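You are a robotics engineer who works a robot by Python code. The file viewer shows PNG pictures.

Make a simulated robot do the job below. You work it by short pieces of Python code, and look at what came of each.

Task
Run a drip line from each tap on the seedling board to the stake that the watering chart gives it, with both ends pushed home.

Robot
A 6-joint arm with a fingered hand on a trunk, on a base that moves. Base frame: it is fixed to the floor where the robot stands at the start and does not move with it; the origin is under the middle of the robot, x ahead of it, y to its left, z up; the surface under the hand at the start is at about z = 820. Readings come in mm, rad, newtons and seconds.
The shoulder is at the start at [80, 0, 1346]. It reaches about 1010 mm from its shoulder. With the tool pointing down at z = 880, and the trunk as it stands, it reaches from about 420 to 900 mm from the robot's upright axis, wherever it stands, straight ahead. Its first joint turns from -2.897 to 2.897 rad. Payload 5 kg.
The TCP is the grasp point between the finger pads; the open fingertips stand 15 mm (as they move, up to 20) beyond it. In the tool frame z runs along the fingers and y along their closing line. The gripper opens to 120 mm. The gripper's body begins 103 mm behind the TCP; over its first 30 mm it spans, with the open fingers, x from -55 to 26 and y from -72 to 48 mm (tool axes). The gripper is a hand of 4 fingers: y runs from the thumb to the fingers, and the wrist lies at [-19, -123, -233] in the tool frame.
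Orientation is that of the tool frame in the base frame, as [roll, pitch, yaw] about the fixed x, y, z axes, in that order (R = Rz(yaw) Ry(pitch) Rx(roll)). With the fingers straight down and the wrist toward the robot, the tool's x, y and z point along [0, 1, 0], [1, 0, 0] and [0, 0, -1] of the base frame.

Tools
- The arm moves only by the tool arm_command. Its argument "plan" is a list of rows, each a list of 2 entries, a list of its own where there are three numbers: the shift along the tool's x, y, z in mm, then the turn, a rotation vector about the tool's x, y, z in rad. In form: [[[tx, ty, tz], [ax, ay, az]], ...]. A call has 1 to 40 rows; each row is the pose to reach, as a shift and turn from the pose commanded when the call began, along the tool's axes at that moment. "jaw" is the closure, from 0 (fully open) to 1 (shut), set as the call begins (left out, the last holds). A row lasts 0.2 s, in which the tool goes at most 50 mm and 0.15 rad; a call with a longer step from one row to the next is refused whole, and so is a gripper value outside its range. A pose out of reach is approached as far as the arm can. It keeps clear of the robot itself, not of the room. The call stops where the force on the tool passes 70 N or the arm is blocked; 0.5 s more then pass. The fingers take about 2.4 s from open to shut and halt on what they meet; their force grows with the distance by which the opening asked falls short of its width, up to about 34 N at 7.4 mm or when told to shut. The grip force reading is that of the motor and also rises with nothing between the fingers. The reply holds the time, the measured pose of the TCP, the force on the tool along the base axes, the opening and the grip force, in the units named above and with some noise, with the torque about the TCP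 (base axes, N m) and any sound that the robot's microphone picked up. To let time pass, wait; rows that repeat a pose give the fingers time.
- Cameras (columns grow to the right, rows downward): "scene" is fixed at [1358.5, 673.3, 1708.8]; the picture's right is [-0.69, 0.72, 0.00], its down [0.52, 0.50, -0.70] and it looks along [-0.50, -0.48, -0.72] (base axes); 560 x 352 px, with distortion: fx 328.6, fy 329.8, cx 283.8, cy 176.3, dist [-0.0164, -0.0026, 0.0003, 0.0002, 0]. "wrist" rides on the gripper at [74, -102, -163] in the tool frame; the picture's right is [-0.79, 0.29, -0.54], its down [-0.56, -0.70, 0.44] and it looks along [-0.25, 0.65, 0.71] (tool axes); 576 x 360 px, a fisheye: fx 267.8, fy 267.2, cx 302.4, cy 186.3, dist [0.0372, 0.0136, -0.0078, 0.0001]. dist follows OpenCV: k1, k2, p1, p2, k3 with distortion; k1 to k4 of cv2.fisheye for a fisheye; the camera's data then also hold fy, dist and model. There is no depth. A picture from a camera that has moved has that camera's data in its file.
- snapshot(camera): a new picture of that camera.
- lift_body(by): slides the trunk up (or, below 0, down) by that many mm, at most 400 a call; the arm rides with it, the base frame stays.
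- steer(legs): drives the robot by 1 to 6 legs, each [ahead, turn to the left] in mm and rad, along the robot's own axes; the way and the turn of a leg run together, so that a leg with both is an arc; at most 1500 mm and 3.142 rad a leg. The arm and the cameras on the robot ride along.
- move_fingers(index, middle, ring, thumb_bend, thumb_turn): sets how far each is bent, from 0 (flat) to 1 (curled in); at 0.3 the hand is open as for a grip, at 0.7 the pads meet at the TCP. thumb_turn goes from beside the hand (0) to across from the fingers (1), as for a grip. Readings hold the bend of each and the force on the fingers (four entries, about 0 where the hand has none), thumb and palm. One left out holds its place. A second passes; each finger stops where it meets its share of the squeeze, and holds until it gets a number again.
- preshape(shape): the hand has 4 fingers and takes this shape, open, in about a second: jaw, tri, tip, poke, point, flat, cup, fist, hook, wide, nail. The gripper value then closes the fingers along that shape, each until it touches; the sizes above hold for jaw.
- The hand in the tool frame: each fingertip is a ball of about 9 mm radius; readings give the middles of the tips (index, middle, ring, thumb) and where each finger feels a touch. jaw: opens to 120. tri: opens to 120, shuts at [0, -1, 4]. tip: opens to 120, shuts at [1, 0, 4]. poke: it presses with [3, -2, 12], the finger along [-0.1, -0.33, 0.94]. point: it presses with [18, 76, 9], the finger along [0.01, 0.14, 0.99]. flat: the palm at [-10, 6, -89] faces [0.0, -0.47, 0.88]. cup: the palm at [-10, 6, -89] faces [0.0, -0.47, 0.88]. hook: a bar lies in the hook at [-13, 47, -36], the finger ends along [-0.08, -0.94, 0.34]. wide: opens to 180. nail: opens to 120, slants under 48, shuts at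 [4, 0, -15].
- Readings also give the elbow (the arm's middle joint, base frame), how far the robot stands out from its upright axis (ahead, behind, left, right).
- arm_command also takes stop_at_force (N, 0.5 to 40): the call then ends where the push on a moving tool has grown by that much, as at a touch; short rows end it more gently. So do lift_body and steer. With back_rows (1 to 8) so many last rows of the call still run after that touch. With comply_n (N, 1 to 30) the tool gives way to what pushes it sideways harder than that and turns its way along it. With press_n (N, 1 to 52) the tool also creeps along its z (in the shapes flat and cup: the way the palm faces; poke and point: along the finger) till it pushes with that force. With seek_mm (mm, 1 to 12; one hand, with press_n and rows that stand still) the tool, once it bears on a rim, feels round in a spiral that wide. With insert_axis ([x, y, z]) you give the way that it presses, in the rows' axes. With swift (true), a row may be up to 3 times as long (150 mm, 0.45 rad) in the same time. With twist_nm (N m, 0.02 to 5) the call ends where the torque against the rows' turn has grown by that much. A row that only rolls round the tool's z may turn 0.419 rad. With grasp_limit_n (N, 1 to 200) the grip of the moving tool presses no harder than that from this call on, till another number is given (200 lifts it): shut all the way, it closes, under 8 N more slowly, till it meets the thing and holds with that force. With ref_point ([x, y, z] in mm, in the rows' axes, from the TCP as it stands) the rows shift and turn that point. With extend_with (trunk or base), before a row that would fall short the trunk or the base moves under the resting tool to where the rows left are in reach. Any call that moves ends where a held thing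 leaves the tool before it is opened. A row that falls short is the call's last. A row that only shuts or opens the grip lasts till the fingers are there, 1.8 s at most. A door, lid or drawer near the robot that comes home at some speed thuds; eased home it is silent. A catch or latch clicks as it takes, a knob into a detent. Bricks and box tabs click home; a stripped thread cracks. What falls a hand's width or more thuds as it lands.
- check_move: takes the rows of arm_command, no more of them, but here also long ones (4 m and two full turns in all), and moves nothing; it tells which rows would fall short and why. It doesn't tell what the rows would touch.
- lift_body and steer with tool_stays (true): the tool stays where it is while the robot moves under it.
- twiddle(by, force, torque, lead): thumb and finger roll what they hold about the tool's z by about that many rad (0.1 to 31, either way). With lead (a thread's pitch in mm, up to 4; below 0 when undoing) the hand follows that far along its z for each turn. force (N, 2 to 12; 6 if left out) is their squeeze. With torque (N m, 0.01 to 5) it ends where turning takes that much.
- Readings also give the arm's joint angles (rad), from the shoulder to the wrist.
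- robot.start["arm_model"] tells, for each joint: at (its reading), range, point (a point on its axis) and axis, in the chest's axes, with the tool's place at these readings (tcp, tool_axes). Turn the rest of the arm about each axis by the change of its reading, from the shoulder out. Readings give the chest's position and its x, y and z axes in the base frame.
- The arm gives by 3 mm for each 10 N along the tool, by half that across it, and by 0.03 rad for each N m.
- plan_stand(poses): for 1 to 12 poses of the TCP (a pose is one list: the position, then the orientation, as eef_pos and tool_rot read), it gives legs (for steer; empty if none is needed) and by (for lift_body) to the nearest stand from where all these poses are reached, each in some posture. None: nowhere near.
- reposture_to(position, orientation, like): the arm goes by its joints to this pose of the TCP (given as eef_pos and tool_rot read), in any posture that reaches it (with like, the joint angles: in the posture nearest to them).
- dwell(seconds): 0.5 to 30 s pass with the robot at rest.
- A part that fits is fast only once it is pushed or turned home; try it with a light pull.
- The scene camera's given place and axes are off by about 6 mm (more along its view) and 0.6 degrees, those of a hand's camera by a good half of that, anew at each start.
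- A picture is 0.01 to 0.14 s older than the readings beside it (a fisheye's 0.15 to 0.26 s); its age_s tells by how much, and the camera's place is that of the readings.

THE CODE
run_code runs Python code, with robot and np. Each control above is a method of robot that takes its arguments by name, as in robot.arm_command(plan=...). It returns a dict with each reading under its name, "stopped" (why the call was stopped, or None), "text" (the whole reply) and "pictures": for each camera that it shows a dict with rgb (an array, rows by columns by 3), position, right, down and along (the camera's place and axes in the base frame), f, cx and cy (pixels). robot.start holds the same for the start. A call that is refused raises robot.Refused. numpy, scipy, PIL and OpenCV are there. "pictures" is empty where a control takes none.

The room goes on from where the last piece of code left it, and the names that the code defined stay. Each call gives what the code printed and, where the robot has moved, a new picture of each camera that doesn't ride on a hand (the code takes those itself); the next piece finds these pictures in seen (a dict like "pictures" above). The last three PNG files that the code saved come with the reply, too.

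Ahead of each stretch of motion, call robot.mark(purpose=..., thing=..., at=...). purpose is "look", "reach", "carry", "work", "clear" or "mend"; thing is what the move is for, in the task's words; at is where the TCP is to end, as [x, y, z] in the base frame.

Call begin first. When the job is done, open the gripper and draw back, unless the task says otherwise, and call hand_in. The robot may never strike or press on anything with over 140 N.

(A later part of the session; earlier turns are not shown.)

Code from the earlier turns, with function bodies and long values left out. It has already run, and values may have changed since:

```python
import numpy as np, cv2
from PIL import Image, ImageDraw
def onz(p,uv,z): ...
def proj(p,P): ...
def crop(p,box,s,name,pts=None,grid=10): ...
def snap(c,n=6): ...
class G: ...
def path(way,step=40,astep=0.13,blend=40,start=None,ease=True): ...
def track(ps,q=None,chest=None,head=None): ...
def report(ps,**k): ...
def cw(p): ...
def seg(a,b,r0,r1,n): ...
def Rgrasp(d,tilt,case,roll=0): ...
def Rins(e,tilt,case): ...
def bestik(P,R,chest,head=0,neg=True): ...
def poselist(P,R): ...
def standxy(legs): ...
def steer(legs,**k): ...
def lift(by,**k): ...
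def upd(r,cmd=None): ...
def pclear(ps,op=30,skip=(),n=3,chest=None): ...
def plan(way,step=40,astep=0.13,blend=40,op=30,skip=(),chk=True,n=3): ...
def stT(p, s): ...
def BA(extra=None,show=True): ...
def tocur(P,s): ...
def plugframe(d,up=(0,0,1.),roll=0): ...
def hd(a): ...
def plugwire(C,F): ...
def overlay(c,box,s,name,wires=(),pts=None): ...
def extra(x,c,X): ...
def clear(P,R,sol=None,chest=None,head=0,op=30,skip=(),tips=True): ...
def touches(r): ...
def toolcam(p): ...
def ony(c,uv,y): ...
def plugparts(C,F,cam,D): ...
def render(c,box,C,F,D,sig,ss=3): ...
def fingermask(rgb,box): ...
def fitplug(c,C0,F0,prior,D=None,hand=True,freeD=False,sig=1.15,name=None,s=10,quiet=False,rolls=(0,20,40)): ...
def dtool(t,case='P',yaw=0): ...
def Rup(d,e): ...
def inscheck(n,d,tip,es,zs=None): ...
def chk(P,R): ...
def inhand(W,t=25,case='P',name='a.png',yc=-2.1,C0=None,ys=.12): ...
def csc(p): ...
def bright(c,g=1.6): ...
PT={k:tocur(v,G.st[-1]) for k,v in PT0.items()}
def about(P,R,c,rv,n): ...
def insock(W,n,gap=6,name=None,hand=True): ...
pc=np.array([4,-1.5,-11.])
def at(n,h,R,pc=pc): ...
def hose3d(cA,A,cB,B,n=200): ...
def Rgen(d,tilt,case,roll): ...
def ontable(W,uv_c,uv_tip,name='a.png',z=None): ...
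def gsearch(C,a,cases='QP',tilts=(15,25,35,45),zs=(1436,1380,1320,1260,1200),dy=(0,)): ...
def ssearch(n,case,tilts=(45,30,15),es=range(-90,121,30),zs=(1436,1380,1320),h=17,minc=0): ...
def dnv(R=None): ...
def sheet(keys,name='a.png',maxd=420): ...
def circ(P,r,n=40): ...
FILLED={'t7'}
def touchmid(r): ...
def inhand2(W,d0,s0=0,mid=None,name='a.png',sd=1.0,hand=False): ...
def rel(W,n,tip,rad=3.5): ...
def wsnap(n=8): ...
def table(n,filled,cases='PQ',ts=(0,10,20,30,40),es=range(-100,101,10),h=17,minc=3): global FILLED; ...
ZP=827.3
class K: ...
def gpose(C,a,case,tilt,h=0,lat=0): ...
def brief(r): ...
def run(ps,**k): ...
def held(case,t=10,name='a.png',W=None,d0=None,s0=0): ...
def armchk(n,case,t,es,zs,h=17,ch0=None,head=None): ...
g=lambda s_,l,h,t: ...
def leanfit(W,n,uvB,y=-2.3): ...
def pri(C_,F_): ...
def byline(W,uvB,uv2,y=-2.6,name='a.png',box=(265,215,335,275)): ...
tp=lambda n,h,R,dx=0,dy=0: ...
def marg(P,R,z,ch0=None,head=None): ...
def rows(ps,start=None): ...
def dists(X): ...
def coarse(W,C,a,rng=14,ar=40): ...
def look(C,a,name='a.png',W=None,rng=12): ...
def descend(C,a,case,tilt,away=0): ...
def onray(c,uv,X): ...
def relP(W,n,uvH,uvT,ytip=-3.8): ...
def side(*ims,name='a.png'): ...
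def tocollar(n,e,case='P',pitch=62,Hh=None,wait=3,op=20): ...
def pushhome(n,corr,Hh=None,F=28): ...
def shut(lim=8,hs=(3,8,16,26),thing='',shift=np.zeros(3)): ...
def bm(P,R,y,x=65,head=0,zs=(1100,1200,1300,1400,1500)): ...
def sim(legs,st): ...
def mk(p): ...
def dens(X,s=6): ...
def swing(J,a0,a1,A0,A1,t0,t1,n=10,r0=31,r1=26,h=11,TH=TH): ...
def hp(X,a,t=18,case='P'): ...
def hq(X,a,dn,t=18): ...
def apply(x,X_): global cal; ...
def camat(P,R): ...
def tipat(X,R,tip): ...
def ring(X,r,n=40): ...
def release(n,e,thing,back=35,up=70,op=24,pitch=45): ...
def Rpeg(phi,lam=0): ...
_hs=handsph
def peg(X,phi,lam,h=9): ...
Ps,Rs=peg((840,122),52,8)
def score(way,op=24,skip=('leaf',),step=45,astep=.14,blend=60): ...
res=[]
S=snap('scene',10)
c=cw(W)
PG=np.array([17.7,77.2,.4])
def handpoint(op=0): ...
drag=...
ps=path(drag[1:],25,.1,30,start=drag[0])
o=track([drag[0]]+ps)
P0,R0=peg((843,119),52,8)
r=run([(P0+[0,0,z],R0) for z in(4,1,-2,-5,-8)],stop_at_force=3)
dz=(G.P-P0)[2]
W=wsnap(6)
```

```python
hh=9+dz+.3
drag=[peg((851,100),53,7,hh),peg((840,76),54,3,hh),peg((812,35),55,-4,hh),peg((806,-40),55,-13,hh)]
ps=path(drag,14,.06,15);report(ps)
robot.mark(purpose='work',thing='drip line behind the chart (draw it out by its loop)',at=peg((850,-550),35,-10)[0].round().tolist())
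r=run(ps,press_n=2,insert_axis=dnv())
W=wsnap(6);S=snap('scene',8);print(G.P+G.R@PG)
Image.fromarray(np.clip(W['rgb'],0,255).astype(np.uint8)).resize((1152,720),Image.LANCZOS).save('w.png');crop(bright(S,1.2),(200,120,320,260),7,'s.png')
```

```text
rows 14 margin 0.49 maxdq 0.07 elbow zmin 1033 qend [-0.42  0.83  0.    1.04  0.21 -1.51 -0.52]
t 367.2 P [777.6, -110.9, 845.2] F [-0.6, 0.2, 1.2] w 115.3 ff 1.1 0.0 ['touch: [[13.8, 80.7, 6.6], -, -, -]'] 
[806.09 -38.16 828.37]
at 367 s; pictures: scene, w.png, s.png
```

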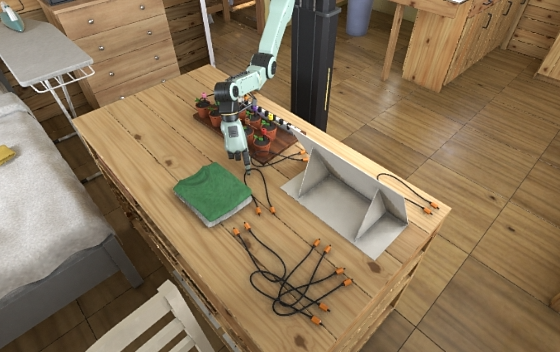

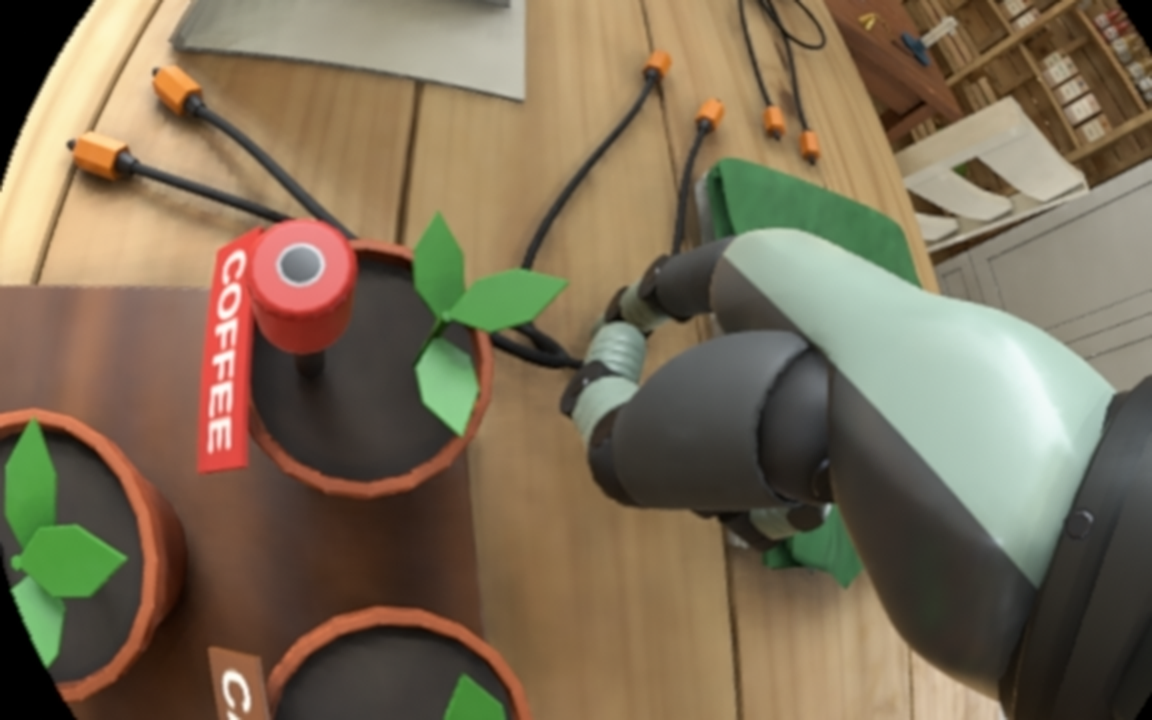

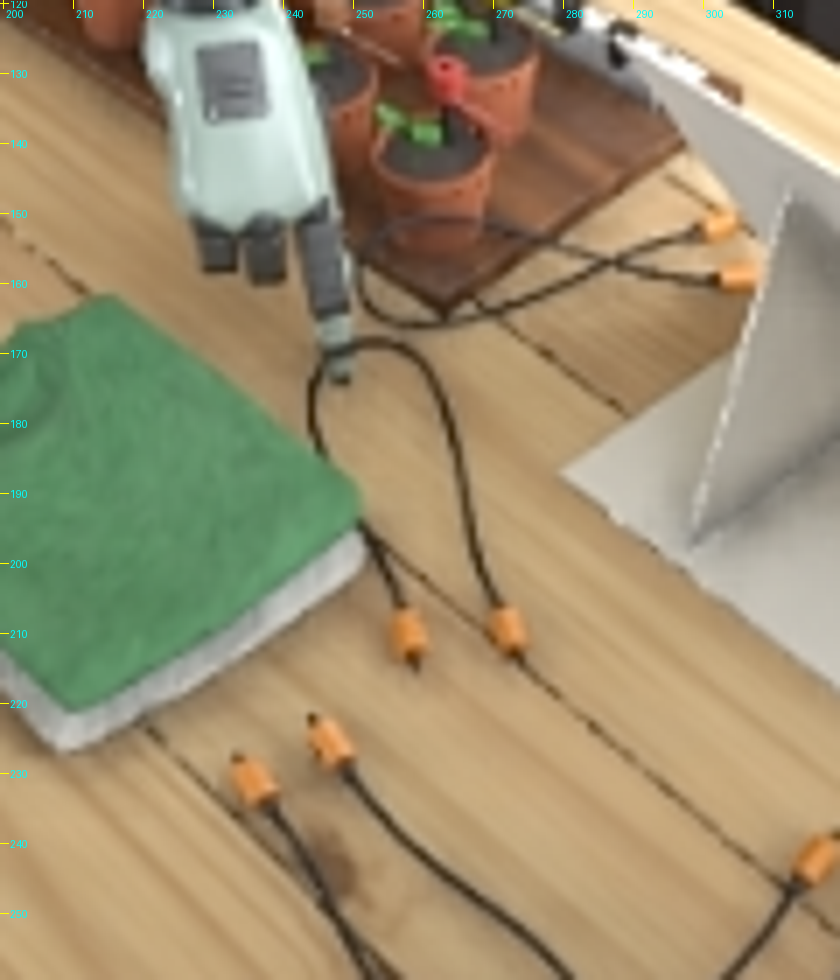

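```python
hh=(G.P+G.R@PG)[2]-820.5
drag=[peg((816,-90),55,-14,hh),peg((818,-200),58,-16,hh),peg((838,-310),55,-15,hh),peg((850,-450),45,-12,hh),peg((852,-540),35,-10,hh)]
print([marg(G.P,G.R,z) for z in(1340,1360,1380)],[marg(*drag[-1],z) for z in(1340,1360,1380)])
ps=path(drag,22,.06,30);pclear(ps,0,('leaf',),4,chest=np.r_[G.chest[:2],1355]);
```

```text
[0.64, 0.65, 0.58] [0.5, 0.55, 0.6]
  clear [(27.1, 'pots', 'hand', 2), (28.8, 'shirt', 'hand', 3), (29.9, 'h_C', 'arm', 9), (37.5, 'table', 'hand', 23)]
at 367 s; pictures: none, as the robot has not moved
```

```python
r=lift(80,tool_stays=True);print(G.P+G.R@PG)
ps=path(drag,22,.06,30);report(ps)
r=run(ps,press_n=2,insert_axis=dnv())
W=wsnap(6);S=snap('scene',8);print(G.P+G.R@PG)
Image.fromarray(np.clip(W['rgb'],0,255).astype(np.uint8)).resize((1152,720),Image.LANCZOS).save('w.png');crop(bright(S,1.2),(140,80,290,190),7,'s.png')
```

```text
t 369.1 P [777.6, -110.6, 845.0] F [-0.9, 0.6, 1.6] w 0.0 ff 1.4 0.1 ['touch: [[15.2, 81.5, 7.4], -, -, -]'] 
[67.7, -439.6, 1357.9]
[806.07 -38.82 827.4 ]
rows 24 margin 0.48 maxdq 0.04 elbow zmin 1075 qend [ 0.34  0.71  0.    1.03  0.38 -1.46 -0.95]
t 374.4 P [800.0, -597.6, 840.7] F [-0.2, 0.2, 0.7] w 115.1 ff 0.1 0.1 [] 
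[ 853.38 -541.38  827.38]
at 374 s; pictures: scene, w.png, s.png
```

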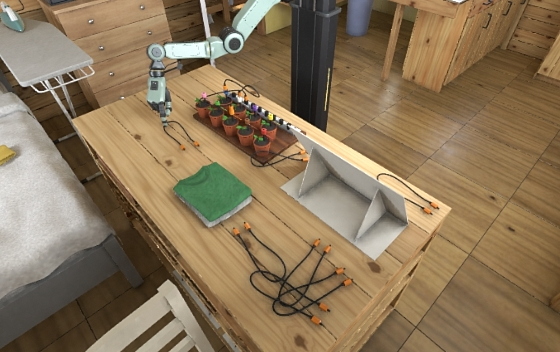

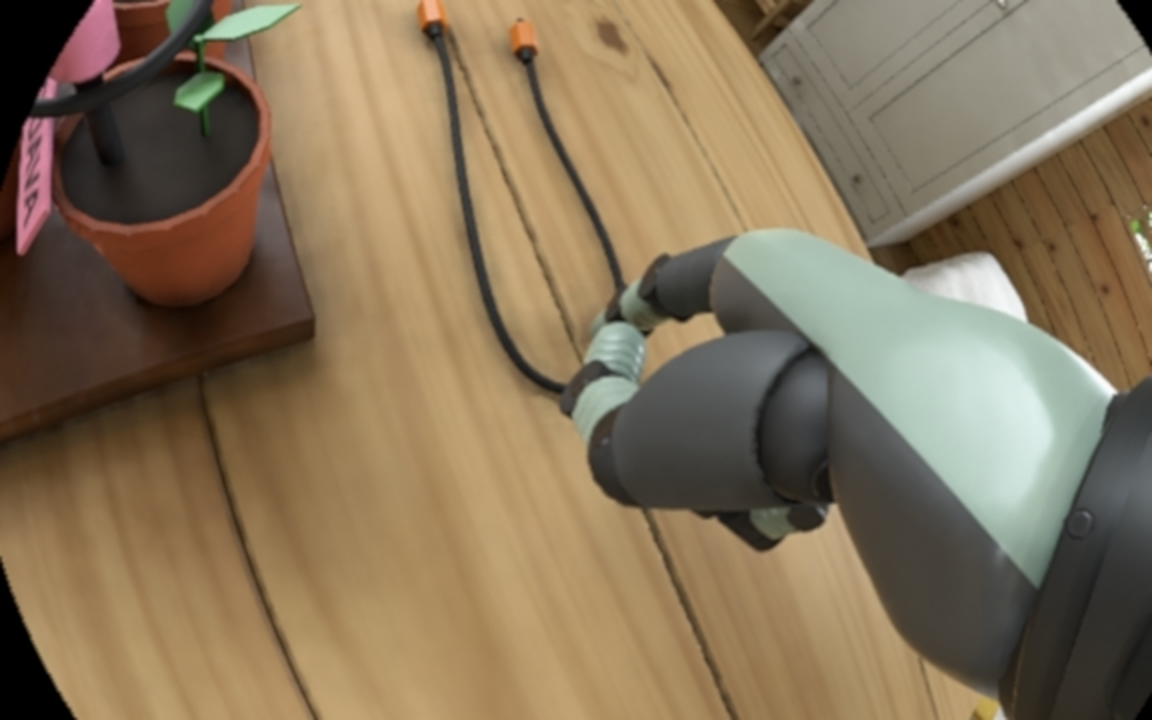

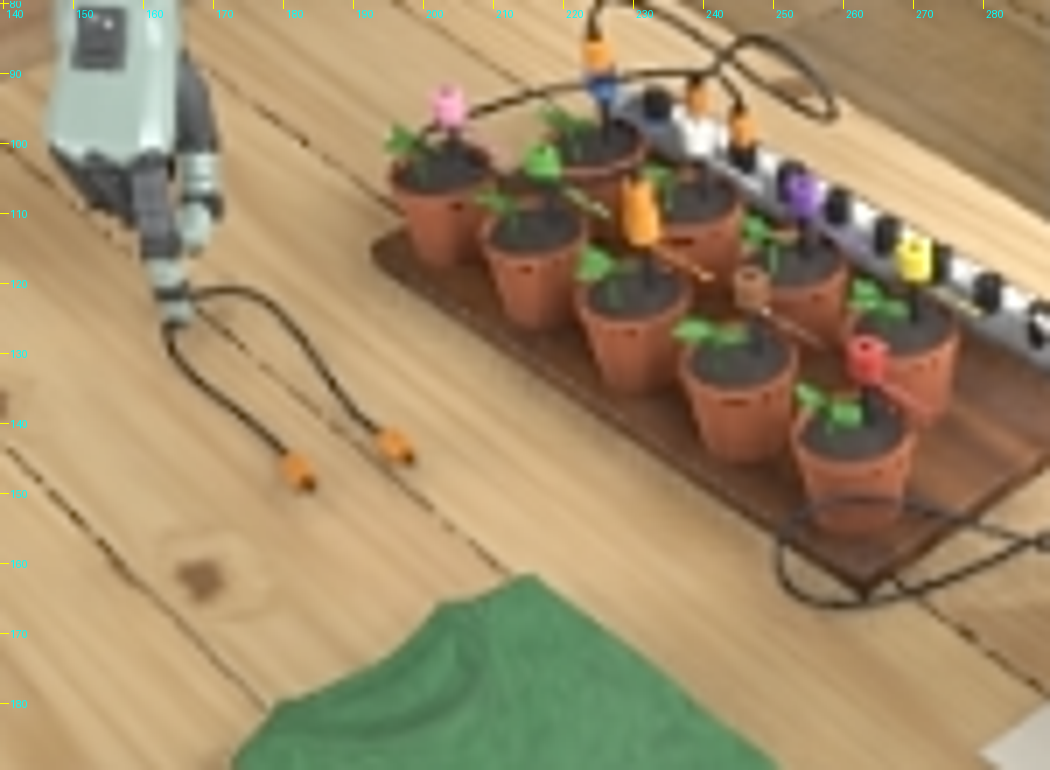

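```python
handsph=_hs
c=cw(W);s_=csc(S)
Ea=onz(s_,(196,143.3),ZP);Eb=onz(s_,(182,146.5),ZP);print(Ea,Eb,onz(c,(215.5,7),ZP),onz(c,(262,19),ZP))
Eb,ab=ontable(W,(262,19.5),(260,9),'a.png')
print([onz(c,u,823)[:2].round().tolist() for u in((218,17),(223,35),(229,75),(238,125),(255,172),(280,195))])
for t in(20,25):
    print(t,[clear(*gpose(X,a_,'P',t),op=26,skip=('leaf',))[0] for X,a_ in((Ea,85),(Eb,85))],marg(*gpose(Ea,85,'P',t),G.chest[2]),marg(*gpose(Eb,85,'P',t),G.chest[2]))
table('green',FILLED,'P',(18,22,26),range(-40,41,5),minc=-20)
```

```text
[ 838.84 -326.95  827.3 ] [ 891.4  -352.56  827.3 ] [ 840.69 -328.51  827.3 ] [ 895.28 -350.22  827.3 ]
cost 0.052 [ 892.9  -352.99  827.3 ] heading 75.1 slope 0.07
[[841.0, -342.0], [836.0, -374.0], [822.0, -432.0], [809.0, -488.0], [805.0, -534.0], [817.0, -560.0]]
20 [(13.2, 'table', 'hand'), (13.2, 'table', 'hand')] 0.97 0.76
25 [(8.9, 'table', 'hand'), (8.9, 'table', 'hand')] 1.0 0.73
green P 18 -40:-17 -30:-18 -25:-19 -15:-14 -10:-14 -5:-17 0:-18 5:-18 10:-16 15:-16 20:-16 25:-17 30:-16 35:-17 40:-18
green P 22 -40:-14 -35:-16 -30:-19 -25:-17 -20:-16 -15:-17 -10:-15 -5:-12 0:-17 5:-17 10:-16 15:-17 20:-19 35:-18 40:-16
green P 26 -40:-11 -35:-10 -30:-13 -25:-15 -20:-15 -15:-18 -10:-20 -5:-17 0:-19 5:-13 10:-11 15:-13 20:-14 25:-16 30:-18 35:-16 40:-16
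at 374 s; pictures: a.png
```

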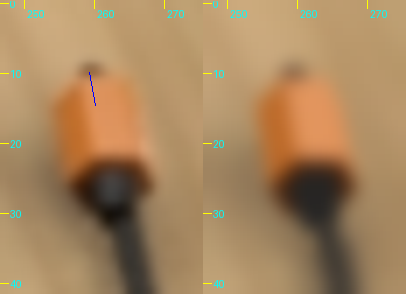

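```python
for t in(22,27):
  for e in(-60,-45,-25,0,15,25,35,45,55,65):
    R=Rins(e,t,'P');P=PT['green']+[0,0,17]-R@np.array([4,-2,-10.]);R2=Rins(e,60,'P');P2=PT['green']+[0,0,30]-R2@pc
    print(t,e,[c_[:2] for c_ in clear(P,R,op=10,skip=('leaf','green'))[:3]],marg(P,R,1358),marg(P2,R2,1358))
```

```text
22 -60 [(-19.0, 'h_C'), (0.9, 'h_D'), (2.8, 'orange')] 0.59 0.43
22 -45 [(-18.5, 'h_C'), (0.5, 'h_D'), (10.5, 'orange')] 0.47 0.41
22 -25 [(-17.6, 'h_C'), (4.3, 'h_D'), (13.8, 'blue')] 0.4 0.4
22 0 [(-17.6, 'h_C'), (3.7, 'blue'), (13.3, 'h_D')] 0.48 0.23
22 15 [(-17.8, 'h_C'), (9.4, 'blue'), (18.7, 'h_D')] 0.6 0.11
22 25 [(-21.4, 'h_C'), (8.1, 'blue'), (20.9, 'h_D')] 0.46 0.02
22 35 [(-18.6, 'h_C'), (5.2, 'blue'), (20.6, 'h_D')] 0.3 -0.07
22 45 [(-18.4, 'h_C'), (0.2, 'blue'), (19.2, 'h_D')] 0.16 -0.16
22 55 [(-6.4, 'h_C'), (2.4, 'blue'), (17.4, 'h_D')] 0.02 -0.24
22 65 [(5.4, 'h_C'), (7.0, 'blue'), (15.9, 'h_D')] -0.11 -0.33
27 -60 [(-13.6, 'h_C'), (6.9, 'h_D'), (8.6, 'orange')] 0.55 0.43
27 -45 [(-14.1, 'h_C'), (4.0, 'h_D'), (12.9, 'orange')] 0.44 0.41
27 -25 [(-14.2, 'h_C'), (4.9, 'h_D'), (16.1, 'blue')] 0.38 0.4
27 0 [(-17.9, 'h_C'), (10.7, 'blue'), (13.4, 'h_D')] 0.46 0.23
27 15 [(-11.9, 'h_C'), (16.8, 'blue'), (18.6, 'h_D')] 0.57 0.11
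27 25 [(-16.8, 'h_C'), (15.9, 'blue'), (20.9, 'h_D')] 0.41 0.02
27 35 [(-14.7, 'h_C'), (12.7, 'blue'), (20.6, 'h_D')] 0.26 -0.07
27 45 [(-17.0, 'h_C'), (8.1, 'blue'), (19.3, 'h_D')] 0.12 -0.16
27 55 [(-5.8, 'h_C'), (9.4, 'blue'), (17.7, 'h_D')] -0.01 -0.24
27 65 [(6.2, 'h_C'), (11.4, 'blue'), (16.2, 'h_D')] -0.13 -0.33
at 374 s; pictures: none, as the robot has not moved
```

```python
Ea=np.array([840,-328,ZP]);tl=25
Ph,Rh=gpose(Ea,86,'P',tl,28)
handsph=handpoint
mid=(np.array([830,-470,925.]),Rgrasp(105,12,'P'))
ps=plan([(G.cP+[0,8,40],G.cR),mid],step=45,astep=.14,blend=25,skip=('leaf',))
robot.mark(purpose='reach',thing="drip line's plug (for the green stake)",at=gpose(Ea,86,'P',tl)[0].round().tolist())
r=run(ps);handsph=_hs
r=upd(robot.preshape(shape='nail'));print(r['grip_width'],r['fingertips'])
ps=plan([(Ph+[0,-10,45],Rh),(Ph,Rh)],step=25,astep=.1,blend=30,op=60,skip=('leaf',))
```

```text
rows 6 margin 0.46 maxdq 0.15 elbow zmin 1049 qend [ 0.2   0.62  0.    1.36  0.44 -1.46 -0.34]
  clear [(54.3, 'table', 'hand', 0), (92.5, 'board', 'hand', 0), (95.2, 'pots', 'hand', 3)]
t 376.0 P [831.8, -467.7, 925.1] F [0.1, 0.2, 0.3] w 115.1 ff 0.1 0.1 [] 
115.1 [[0.7, 69.0, 2.6], [-12.6, -5.3, -56.0], [-32.2, -8.6, -66.7], [2.0, -65.7, 3.6]]
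rows 9 margin 0.56 maxdq 0.09 elbow zmin 1015 qend [-0.03  0.48  0.    1.29  0.33 -1.08  0.18]
  clear [(3.7, 'h_C', 'arm', 8), (22.5, 'blue', 'arm', 8), (36.4, 'h_D', 'hand', 8)]
at 377 s; pictures: scene
```

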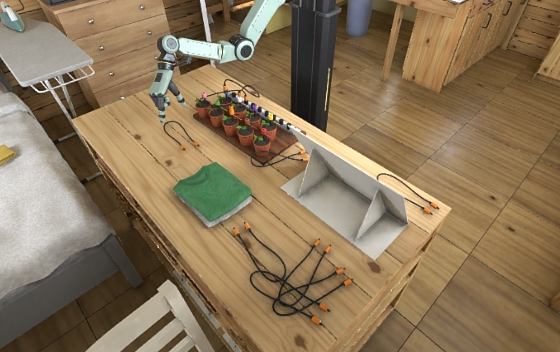

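```python
for X,a_ in((Ea,86),(Eb,76)):
  for t in(20,25):
    for z in(1358,1400,1440,1480):
        P,R=gpose(X,a_,'P',t,-2);ch=np.r_[G.chest[:2],z];s=bestik(P,R,ch,G.head)
        print(a_,t,z,None if s is None else (round(float(s[1]),2),[c_ for c_ in clear(P,R,s,ch,G.head,op=26,skip=('leaf','table'))[:3]]))
for z in(1400,1440):
    for n,e in(('green',12),('t9',15)):
        print(z,n,[marg(PT[n]+[0,0,h]-Rins(e,p,'P')@pc,Rins(e,p,'P'),z) for p,h in((22,17),(22,40),(58,30))])
```

```text
86 20 1358 (0.98, [(-13.9, 'h_C', 'arm'), (6.6, 'blue', 'arm'), (21.3, 'h_D', 'hand')])
86 20 1400 (1.07, [(-2.8, 'h_C', 'arm'), (21.3, 'h_D', 'hand'), (22.3, 'blue', 'arm')])
86 20 1440 (0.91, [(8.8, 'h_C', 'arm'), (21.3, 'h_D', 'hand'), (36.6, 'blue', 'arm')])
86 20 1480 (0.7, [(21.3, 'h_D', 'hand'), (21.8, 'h_C', 'arm'), (42.8, 'green', 'hand')])
86 25 1358 (1.0, [(-7.4, 'h_C', 'arm'), (5.3, 'blue', 'arm'), (15.6, 'h_D', 'hand')])
86 25 1400 (1.04, [(1.7, 'h_C', 'arm'), (15.6, 'h_D', 'hand'), (19.9, 'blue', 'arm')])
86 25 1440 (0.88, [(13.5, 'h_C', 'arm'), (15.6, 'h_D', 'hand'), (32.2, 'pink', 'hand')])
86 25 1480 (0.65, [(15.6, 'h_D', 'hand'), (26.3, 'h_C', 'arm'), (32.2, 'pink', 'hand')])
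76 20 1358 (0.99, [(-3.2, 'h_C', 'arm'), (19.3, 'blue', 'arm'), (50.2, 'pink', 'arm')])
76 20 1400 (0.83, [(12.8, 'h_C', 'arm'), (39.6, 'blue', 'arm'), (52.0, 'h_D', 'hand')])
76 20 1440 (0.61, [(29.9, 'h_C', 'arm'), (52.0, 'h_D', 'hand'), (60.5, 'blue', 'arm')])
76 20 1480 None
76 25 1358 (0.98, [(1.5, 'h_C', 'arm'), (17.6, 'blue', 'arm'), (39.7, 'pink', 'arm')])
76 25 1400 (0.82, [(15.2, 'h_C', 'arm'), (35.0, 'blue', 'arm'), (44.3, 'h_D', 'hand')])
76 25 1440 (0.59, [(31.7, 'h_C', 'arm'), (44.3, 'h_D', 'hand'), (52.8, 'pink', 'arm')])
76 25 1480 None
1400 green [0.57, 0.61, 0.24]
1400 t9 [0.21, 0.28, 0.06]
1440 green [0.46, 0.52, 0.31]
1440 t9 [0.1, 0.16, 0.14]
at 377 s; pictures: none, as the robot has not moved
```

```python
r=lift(66)
ps=plan([(Ph+[0,-12,50],Rh),(Ph,Rh)],step=22,astep=.1,blend=40,op=40,skip=('leaf',))
r=run(ps+[ps[-1]],jaw=1-26/120)
C,a=look(Ea,86)
crop(bright(K.W,1.1),(200,170,400,350),5,'w.png')
```

```text
t 378.2 P [832.8, -469.3, 989.3] F [-0.9, -0.7, -0.3] w 110.3 ff 0.1 0.0 [] 
[68.7, -438.8, 1426.8]
rows 11 margin 0.58 maxdq 0.06 elbow zmin 1083 qend [-0.03  0.48  0.    1.09  0.38 -0.9   0.09]
  clear [(22.3, 'h_C', 'arm', 10), (36.4, 'h_D', 'hand', 10), (36.9, 'table', 'hand', 10)]
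t 380.8 P [839.8, -327.7, 844.6] F [0.1, -0.6, 0.1] w 26.2 ff 0.0 0.0 [] 
cost 0.150 [ 834.86 -326.37  827.3 ] heading 79.5 slope -0.07
at 381 s; pictures: scene, a.png, w.png
```

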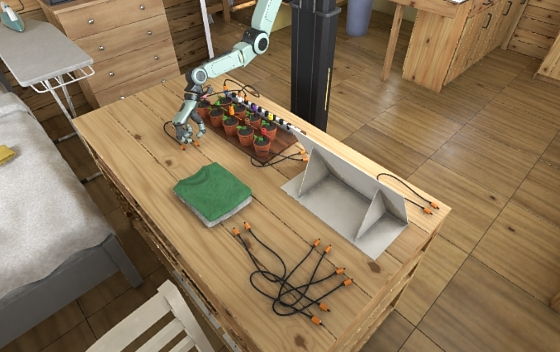

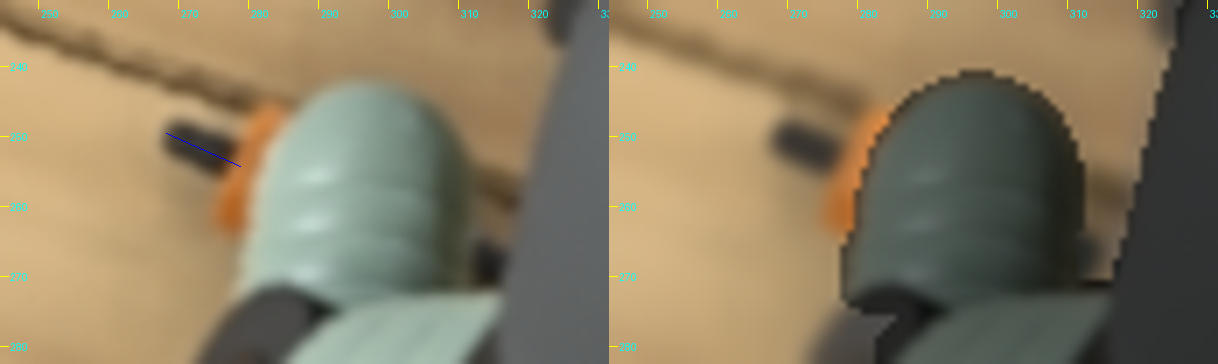

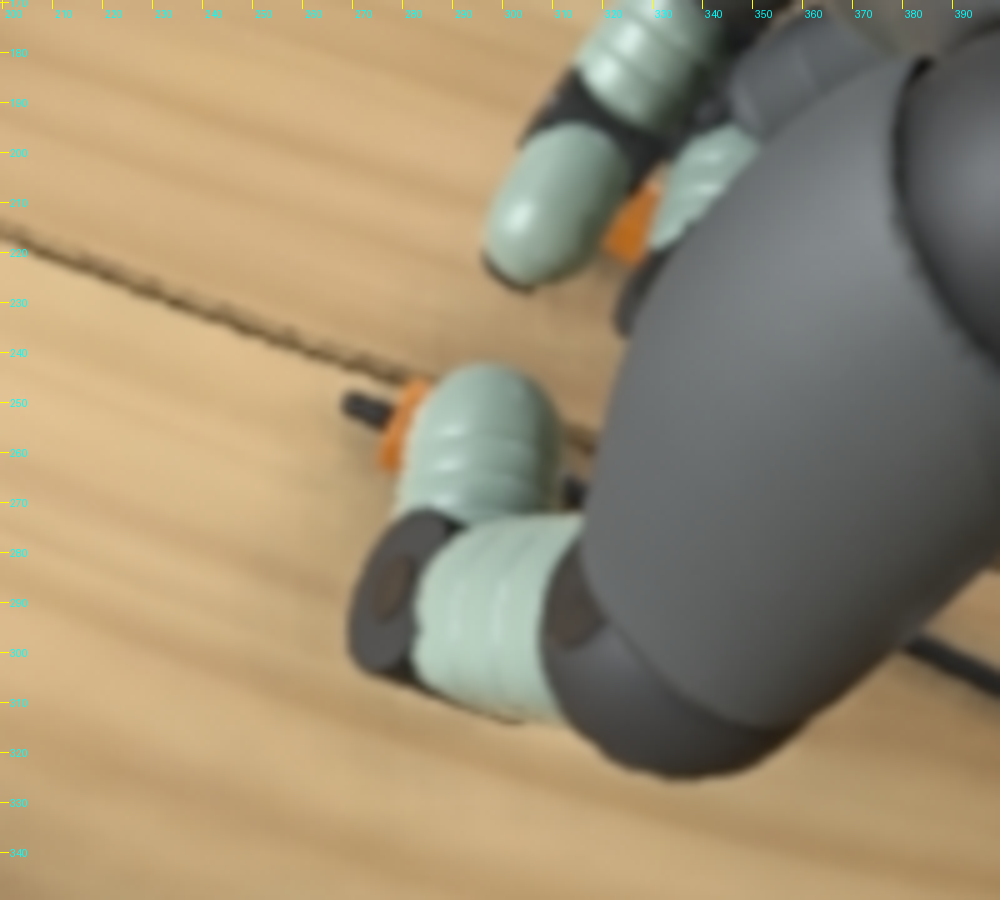

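```python
c=cw(K.W);T_=onz(c,(268,250),ZP);B_=onz(c,(314,267.5),ZP);a=np.degrees(np.arctan2(*(T_-B_)[1::-1]));C=T_-20.5*hd(a);print(T_,B_,a,C)
dz=descend(C,a,'P',tl)
W=wsnap(6);crop(bright(W,1.2),(250,190,340,280),9,'w.png')
```

```text
[ 837.44 -306.27  827.3 ] [ 833.49 -345.2   827.3 ] 84.214437873654 [ 835.37 -326.67  827.3 ]
t 383.2 P [837.6, -325.9, 815.7] F [0.2, -0.3, -0.4] w 26.2 ff 0.0 0.0 [] stopped in row 8: the force on the tool changed by as much as was aske
touch [] dz 0.5
at 383 s; pictures: scene, w.png
```

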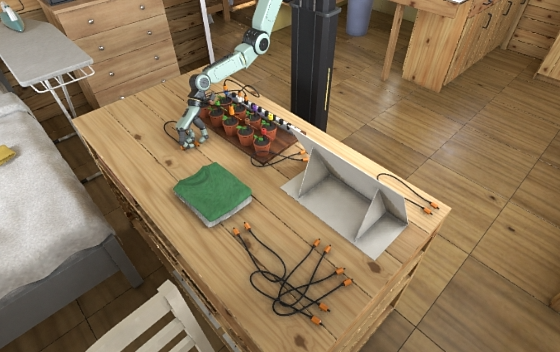

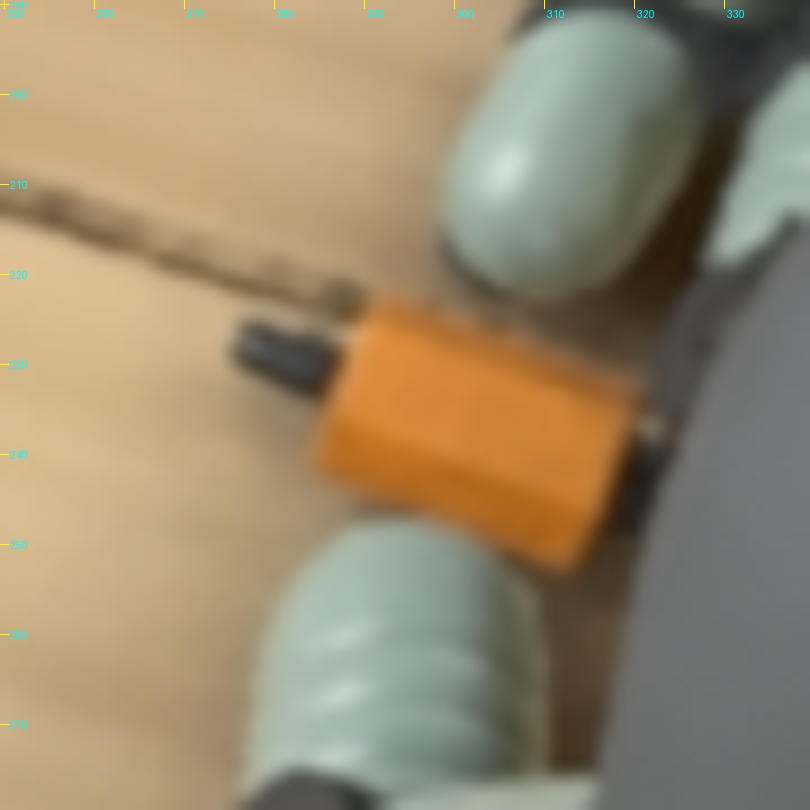

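```python
r=shut(8,(3,8,16,30),"drip line's plug (for the green stake)",shift=-0.8*hd(a))
W=wsnap(6);crop(bright(W,1.2),(250,190,340,280),9,'w.png');print(r['touch'],r['fingertips'])
held('P',22,W=W)
```

```text
t 384.1 P [837.0, -326.0, 814.9] F [-0.7, 0.4, 2.7] w 26.3 ff 0.1 2.7 ['mean force: [0.24, 0.53, 2.46]', 'touch: [-, -, -, [-1.2, -24.4, -7.1]]'] 
t 385.4 P [836.7, -327.5, 813.8] F [-0.1, 1.0, 2.3] w 12.3 ff 3.7 5.1 ['mean force: [-0.59, 0.44, 2.58]', 'touch: [[3.9, 5.4, -12.9], -, -, [0.7, -13.4, -12.5]]'] 
t 386.6 P [836.7, -326.2, 842.1] F [0.3, 0.3, 0.0] w 7.0 ff 2.9 2.7 ['touch: [[1.8, 3.9, -10.1], -, -, [3.1, -8.9, -11.1]]'] 
[[1.8, 3.9, -10.1], None, None, [3.1, -8.9, -11.1]] [[4.9, 11.8, -13.7], [-11.0, -3.8, -65.1], [-32.9, -6.4, -74.3], [2.8, -15.1, -16.6]]
cost 0.152 C [ 1.7  -1.91 -7.18] d [0.9  0.03 0.44] tilt 25.9 yaw 1.8 tip [20.14 -1.27  1.76] pinch along 1.2 off [ 1.61  0.22 -3.33]
at 387 s; pictures: scene, w.png, a.png
```

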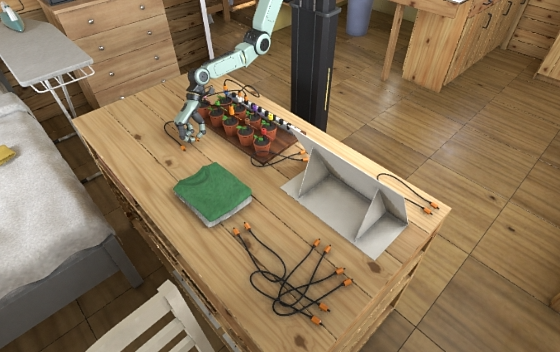

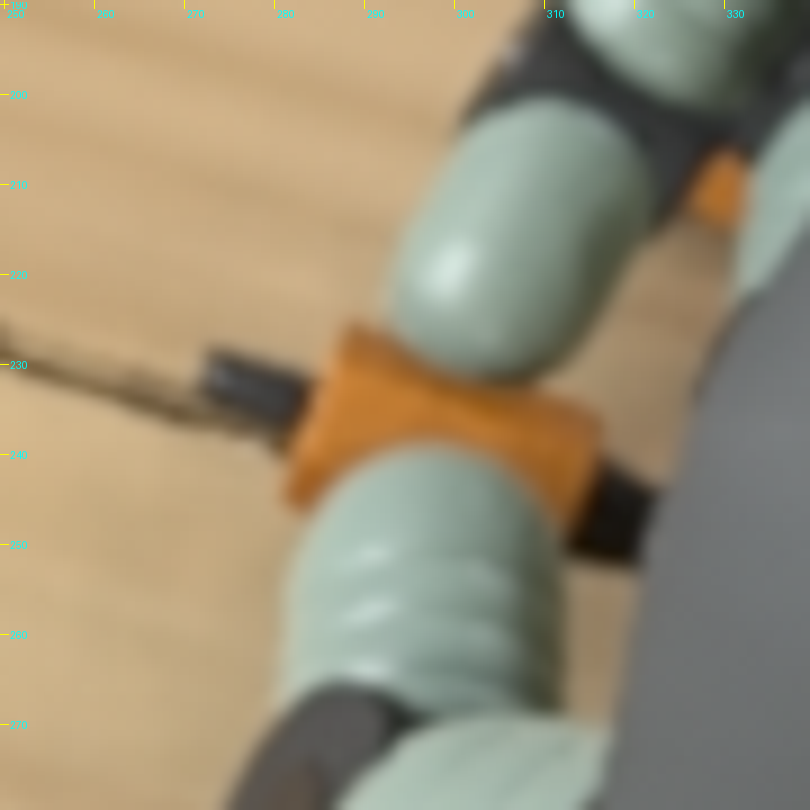

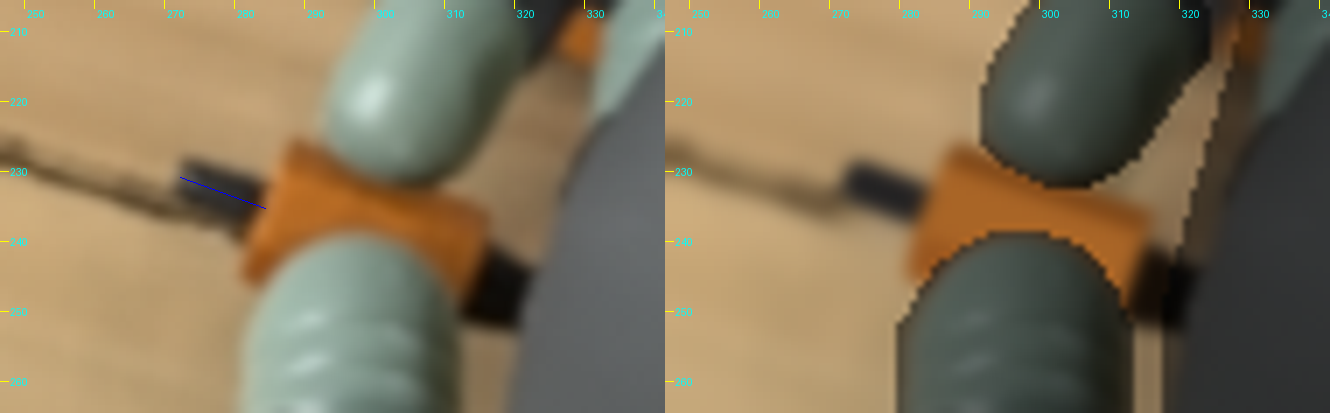

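```python
e=12;tip=ony(toolcam(W),(272,231),-2.3);print(tip)
Rf=Rins(e,24,'P');Hg=PT['green']
way=[hq((835,-335,930),100,8,24),hq((790,-352,1020),145,45,24),tipat(Hg+[25,0,85],Rins(e-8,30,'P'),tip),tipat(Hg+[0,0,45],Rf,tip),tipat(Hg+[0,0,20],Rf,tip)]
ps=plan(way,step=20,astep=.1,blend=40,op=10,skip=('leaf',),n=5);print(len(ps))
```

```text
[20.7  -2.3   0.45]
rows 28 margin 0.53 maxdq 0.13 elbow zmin 1019 qend [ 0.2   0.    0.    1.91  1.09 -1.28 -2.39]
  clear [(-9.8, 'h_C', 'hand', 27), (30.7, 'blue', 'hand', 27), (33.1, 'green', 'hand', 27), (35.0, 'h_D', 'hand', 27), (44.0, 'pots', 'hand', 0)]
28
at 387 s; pictures: scene
```

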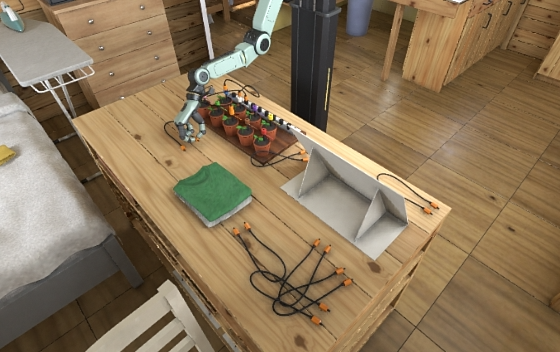

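```python
robot.mark(purpose='carry',thing="drip line's plug (for the green stake)",at=ps[-1][0].round().tolist())
r=run(ps)
W=wsnap(10);K.W=W;crop(bright(W,1.5),(225,185,335,275),9,'w.png')
S=snap('scene',10);crop(bright(S,1.3),(160,50,280,160),8,'s.png')
Image.fromarray(np.clip(bright(W,1.3)['rgb'],0,255).astype(np.uint8)).resize((1152,720),Image.LANCZOS).save('a.png')
print(proj(cw(W),PT['green']),proj(toolcam(W),tip))
```

```text
t 392.6 P [687.4, -356.5, 981.3] F [1.1, -0.2, 0.5] w 7.0 ff 3.7 3.7 ['touch: [[2.1, 3.8, -8.4], -, -, [-0.1, -8.9, -10.8]]'] 
[247.99 222.06] [272. 231.]
at 393 s; pictures: scene, w.png, s.png, a.png
```

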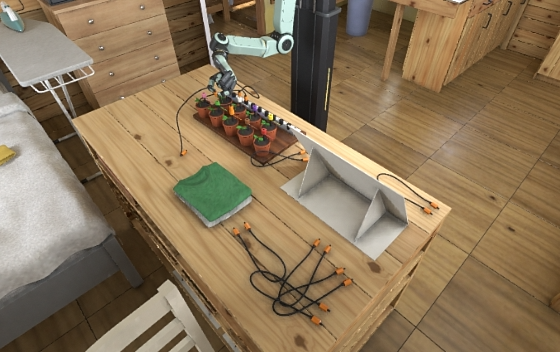

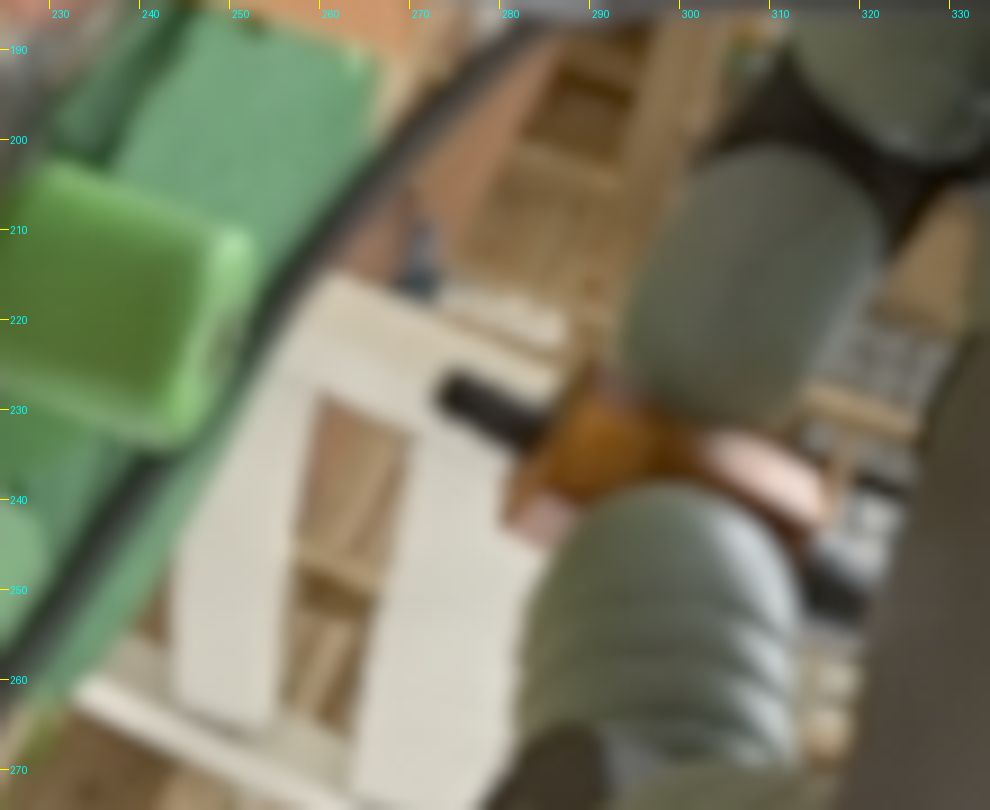

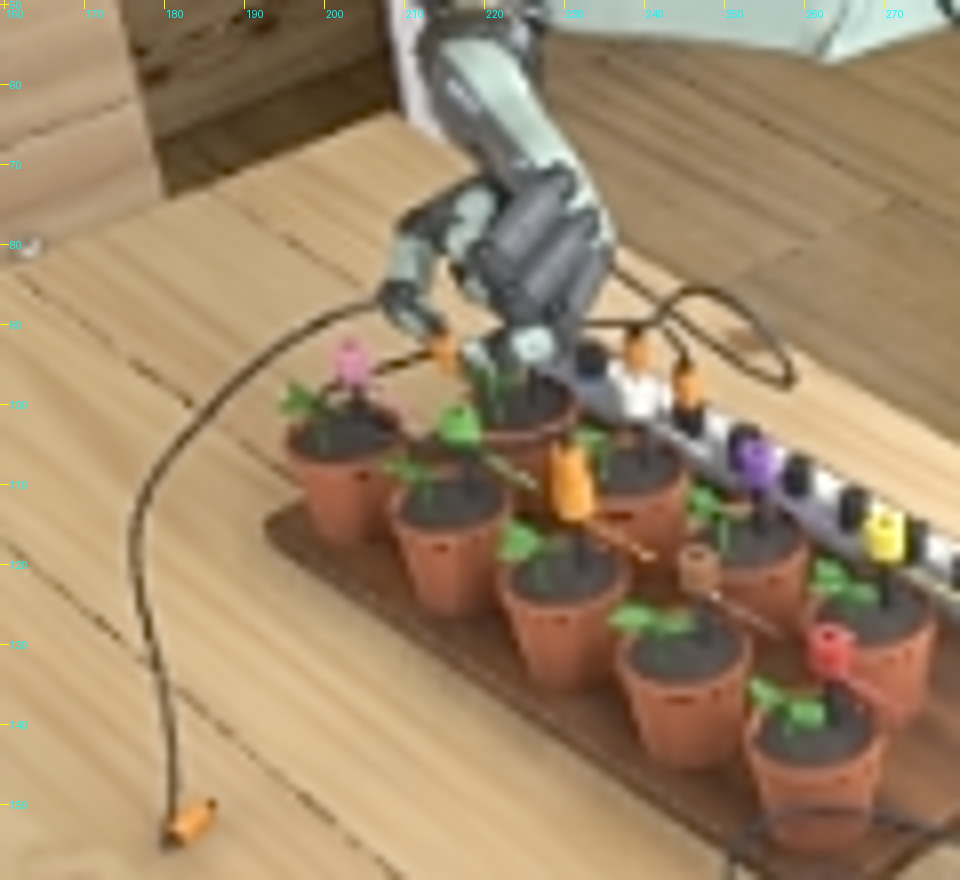

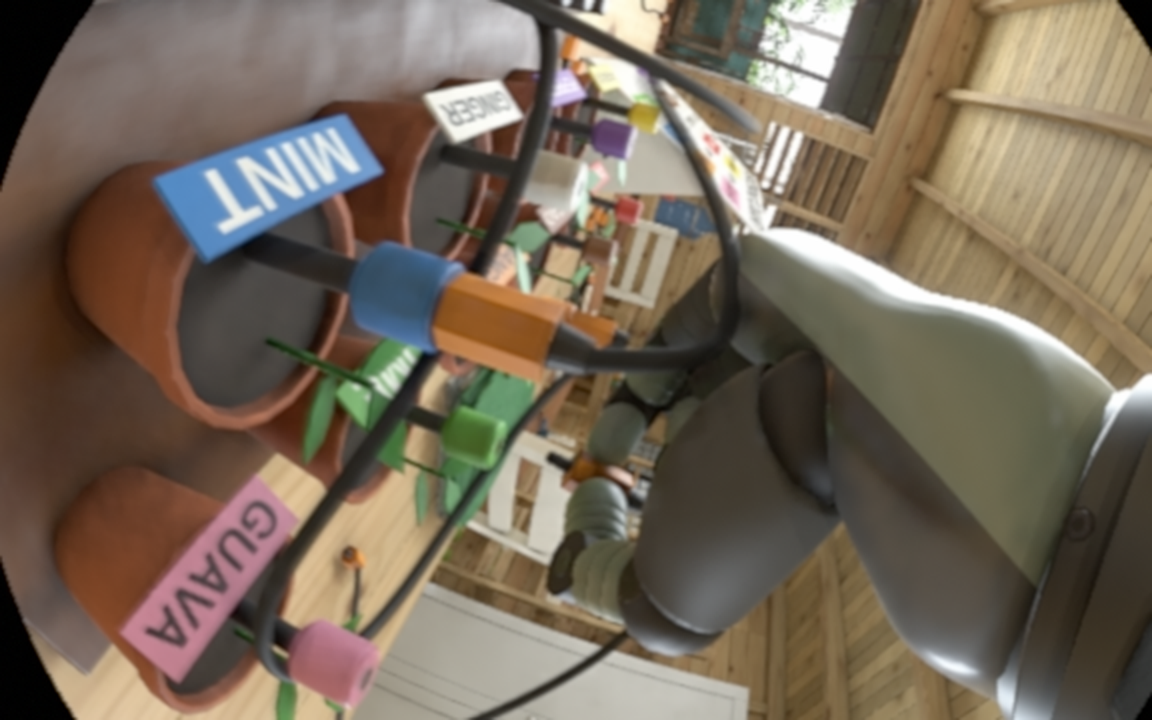

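```python
Hh,T,tip=relP(W,'green',(248.3,222),(273.2,227.3),-2.3)
byline(W,(312.5,247),(273.2,227.3),y=-2.3)
print(G.r['fingertips'])
hose3d(cw(W),[(312,317),(290,331),(265,346),(240,358)],csc(S),[(207,87),(200,89),(193,94),(186,101),(180,108),(176.5,115),(177,125),(179,135)])
```

```text
tip tool [22.5 -2.3 -4.8] hole-PT [-0.1  0.1  0.2] tip-hole [-5.2 -1.3 19.2] view [ 0.72  0.66 -0.21]
C [ 1.8 -2.3 -8.3] tilt 9.5 tip [22.  -2.3 -4.9] len 32.1
[[4.9, 11.8, -13.7], [-11.0, -3.8, -65.1], [-33.1, -5.8, -72.9], [2.8, -15.1, -16.6]]
[312. 317.] [(np.float64(1.3), [748.0, -381.0, 1016.0]), (np.float64(2.5), [809.0, -349.0, 1024.0])]
[290. 331.] [(np.float64(1.7), [749.0, -399.0, 1001.0]), (np.float64(2.2), [776.0, -388.0, 1003.0])]
[265. 346.] [(np.float64(2.0), [750.0, -419.0, 986.0]), (np.float64(2.0), [752.0, -418.0, 986.0])]
[240. 358.] [(np.float64(1.7), [727.0, -442.0, 973.0]), (np.float64(2.2), [749.0, -436.0, 971.0])]
at 393 s; pictures: a.png
```

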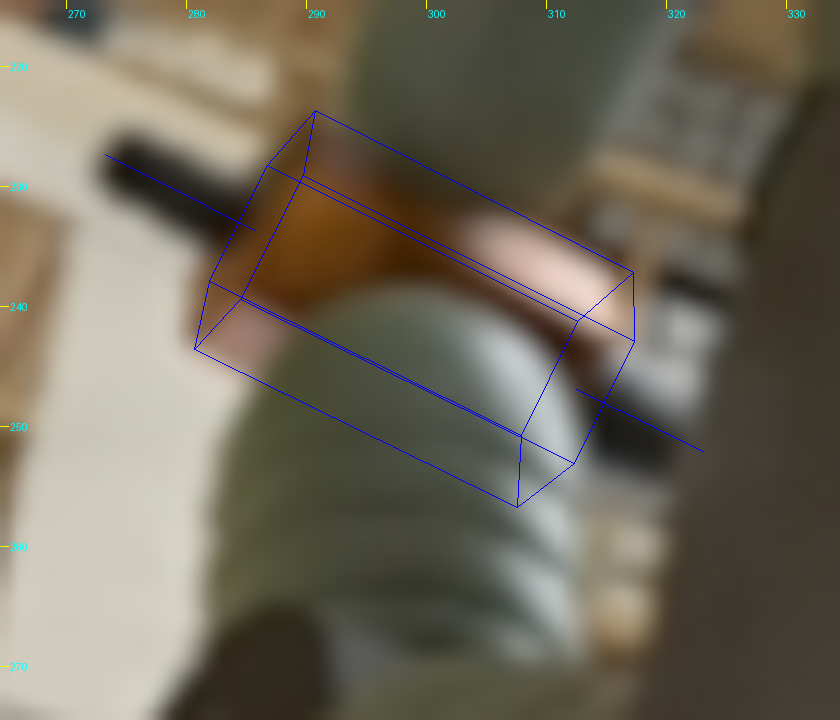

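```python
e=16;Rf=Rins(e,22,'P');off=G.cP-W['P'];print(off)
P1=tipat(Hh+[0,0,9],Rf,tip)[0]+off;P2=P1-[0,0,6]
ps=[(P1,Rf),(P2,Rf),(P2,Rf)];report(ps);pclear(ps,10,('leaf','green'))
robot.mark(purpose='work',thing="plug into the green stake",at=(P2-[0,0,12]).round().tolist())
r=run(ps)
W=wsnap(10);K.W=W;crop(bright(W,1.6),(240,195,330,265),11,'w.png');print(proj(cw(W),Hh))
Image.fromarray(np.clip(bright(W,1.3)['rgb'],0,255).astype(np.uint8)).resize((1152,720),Image.LANCZOS).save('a.png')
```

```text
[-0.21  0.04  1.12]
rows 3 margin 0.48 maxdq 0.11 elbow zmin 1020 qend [ 0.22  0.02  0.    1.81  1.17 -1.31 -2.52]
  clear [(-13.2, 'h_C', 'hand', 0), (16.1, 'blue', 'hand', 1), (21.2, 'h_D', 'hand', 1)]
t 394.1 P [691.4, -354.7, 967.3] F [1.2, 2.5, 3.8] w 5.7 ff 6.9 6.7 ['touch: [[1.2, 3.7, -7.5], -, -, [-0.5, -8.5, -9.1]]'] 
[266.33 224.12]
at 394 s; pictures: scene, w.png, a.png
```

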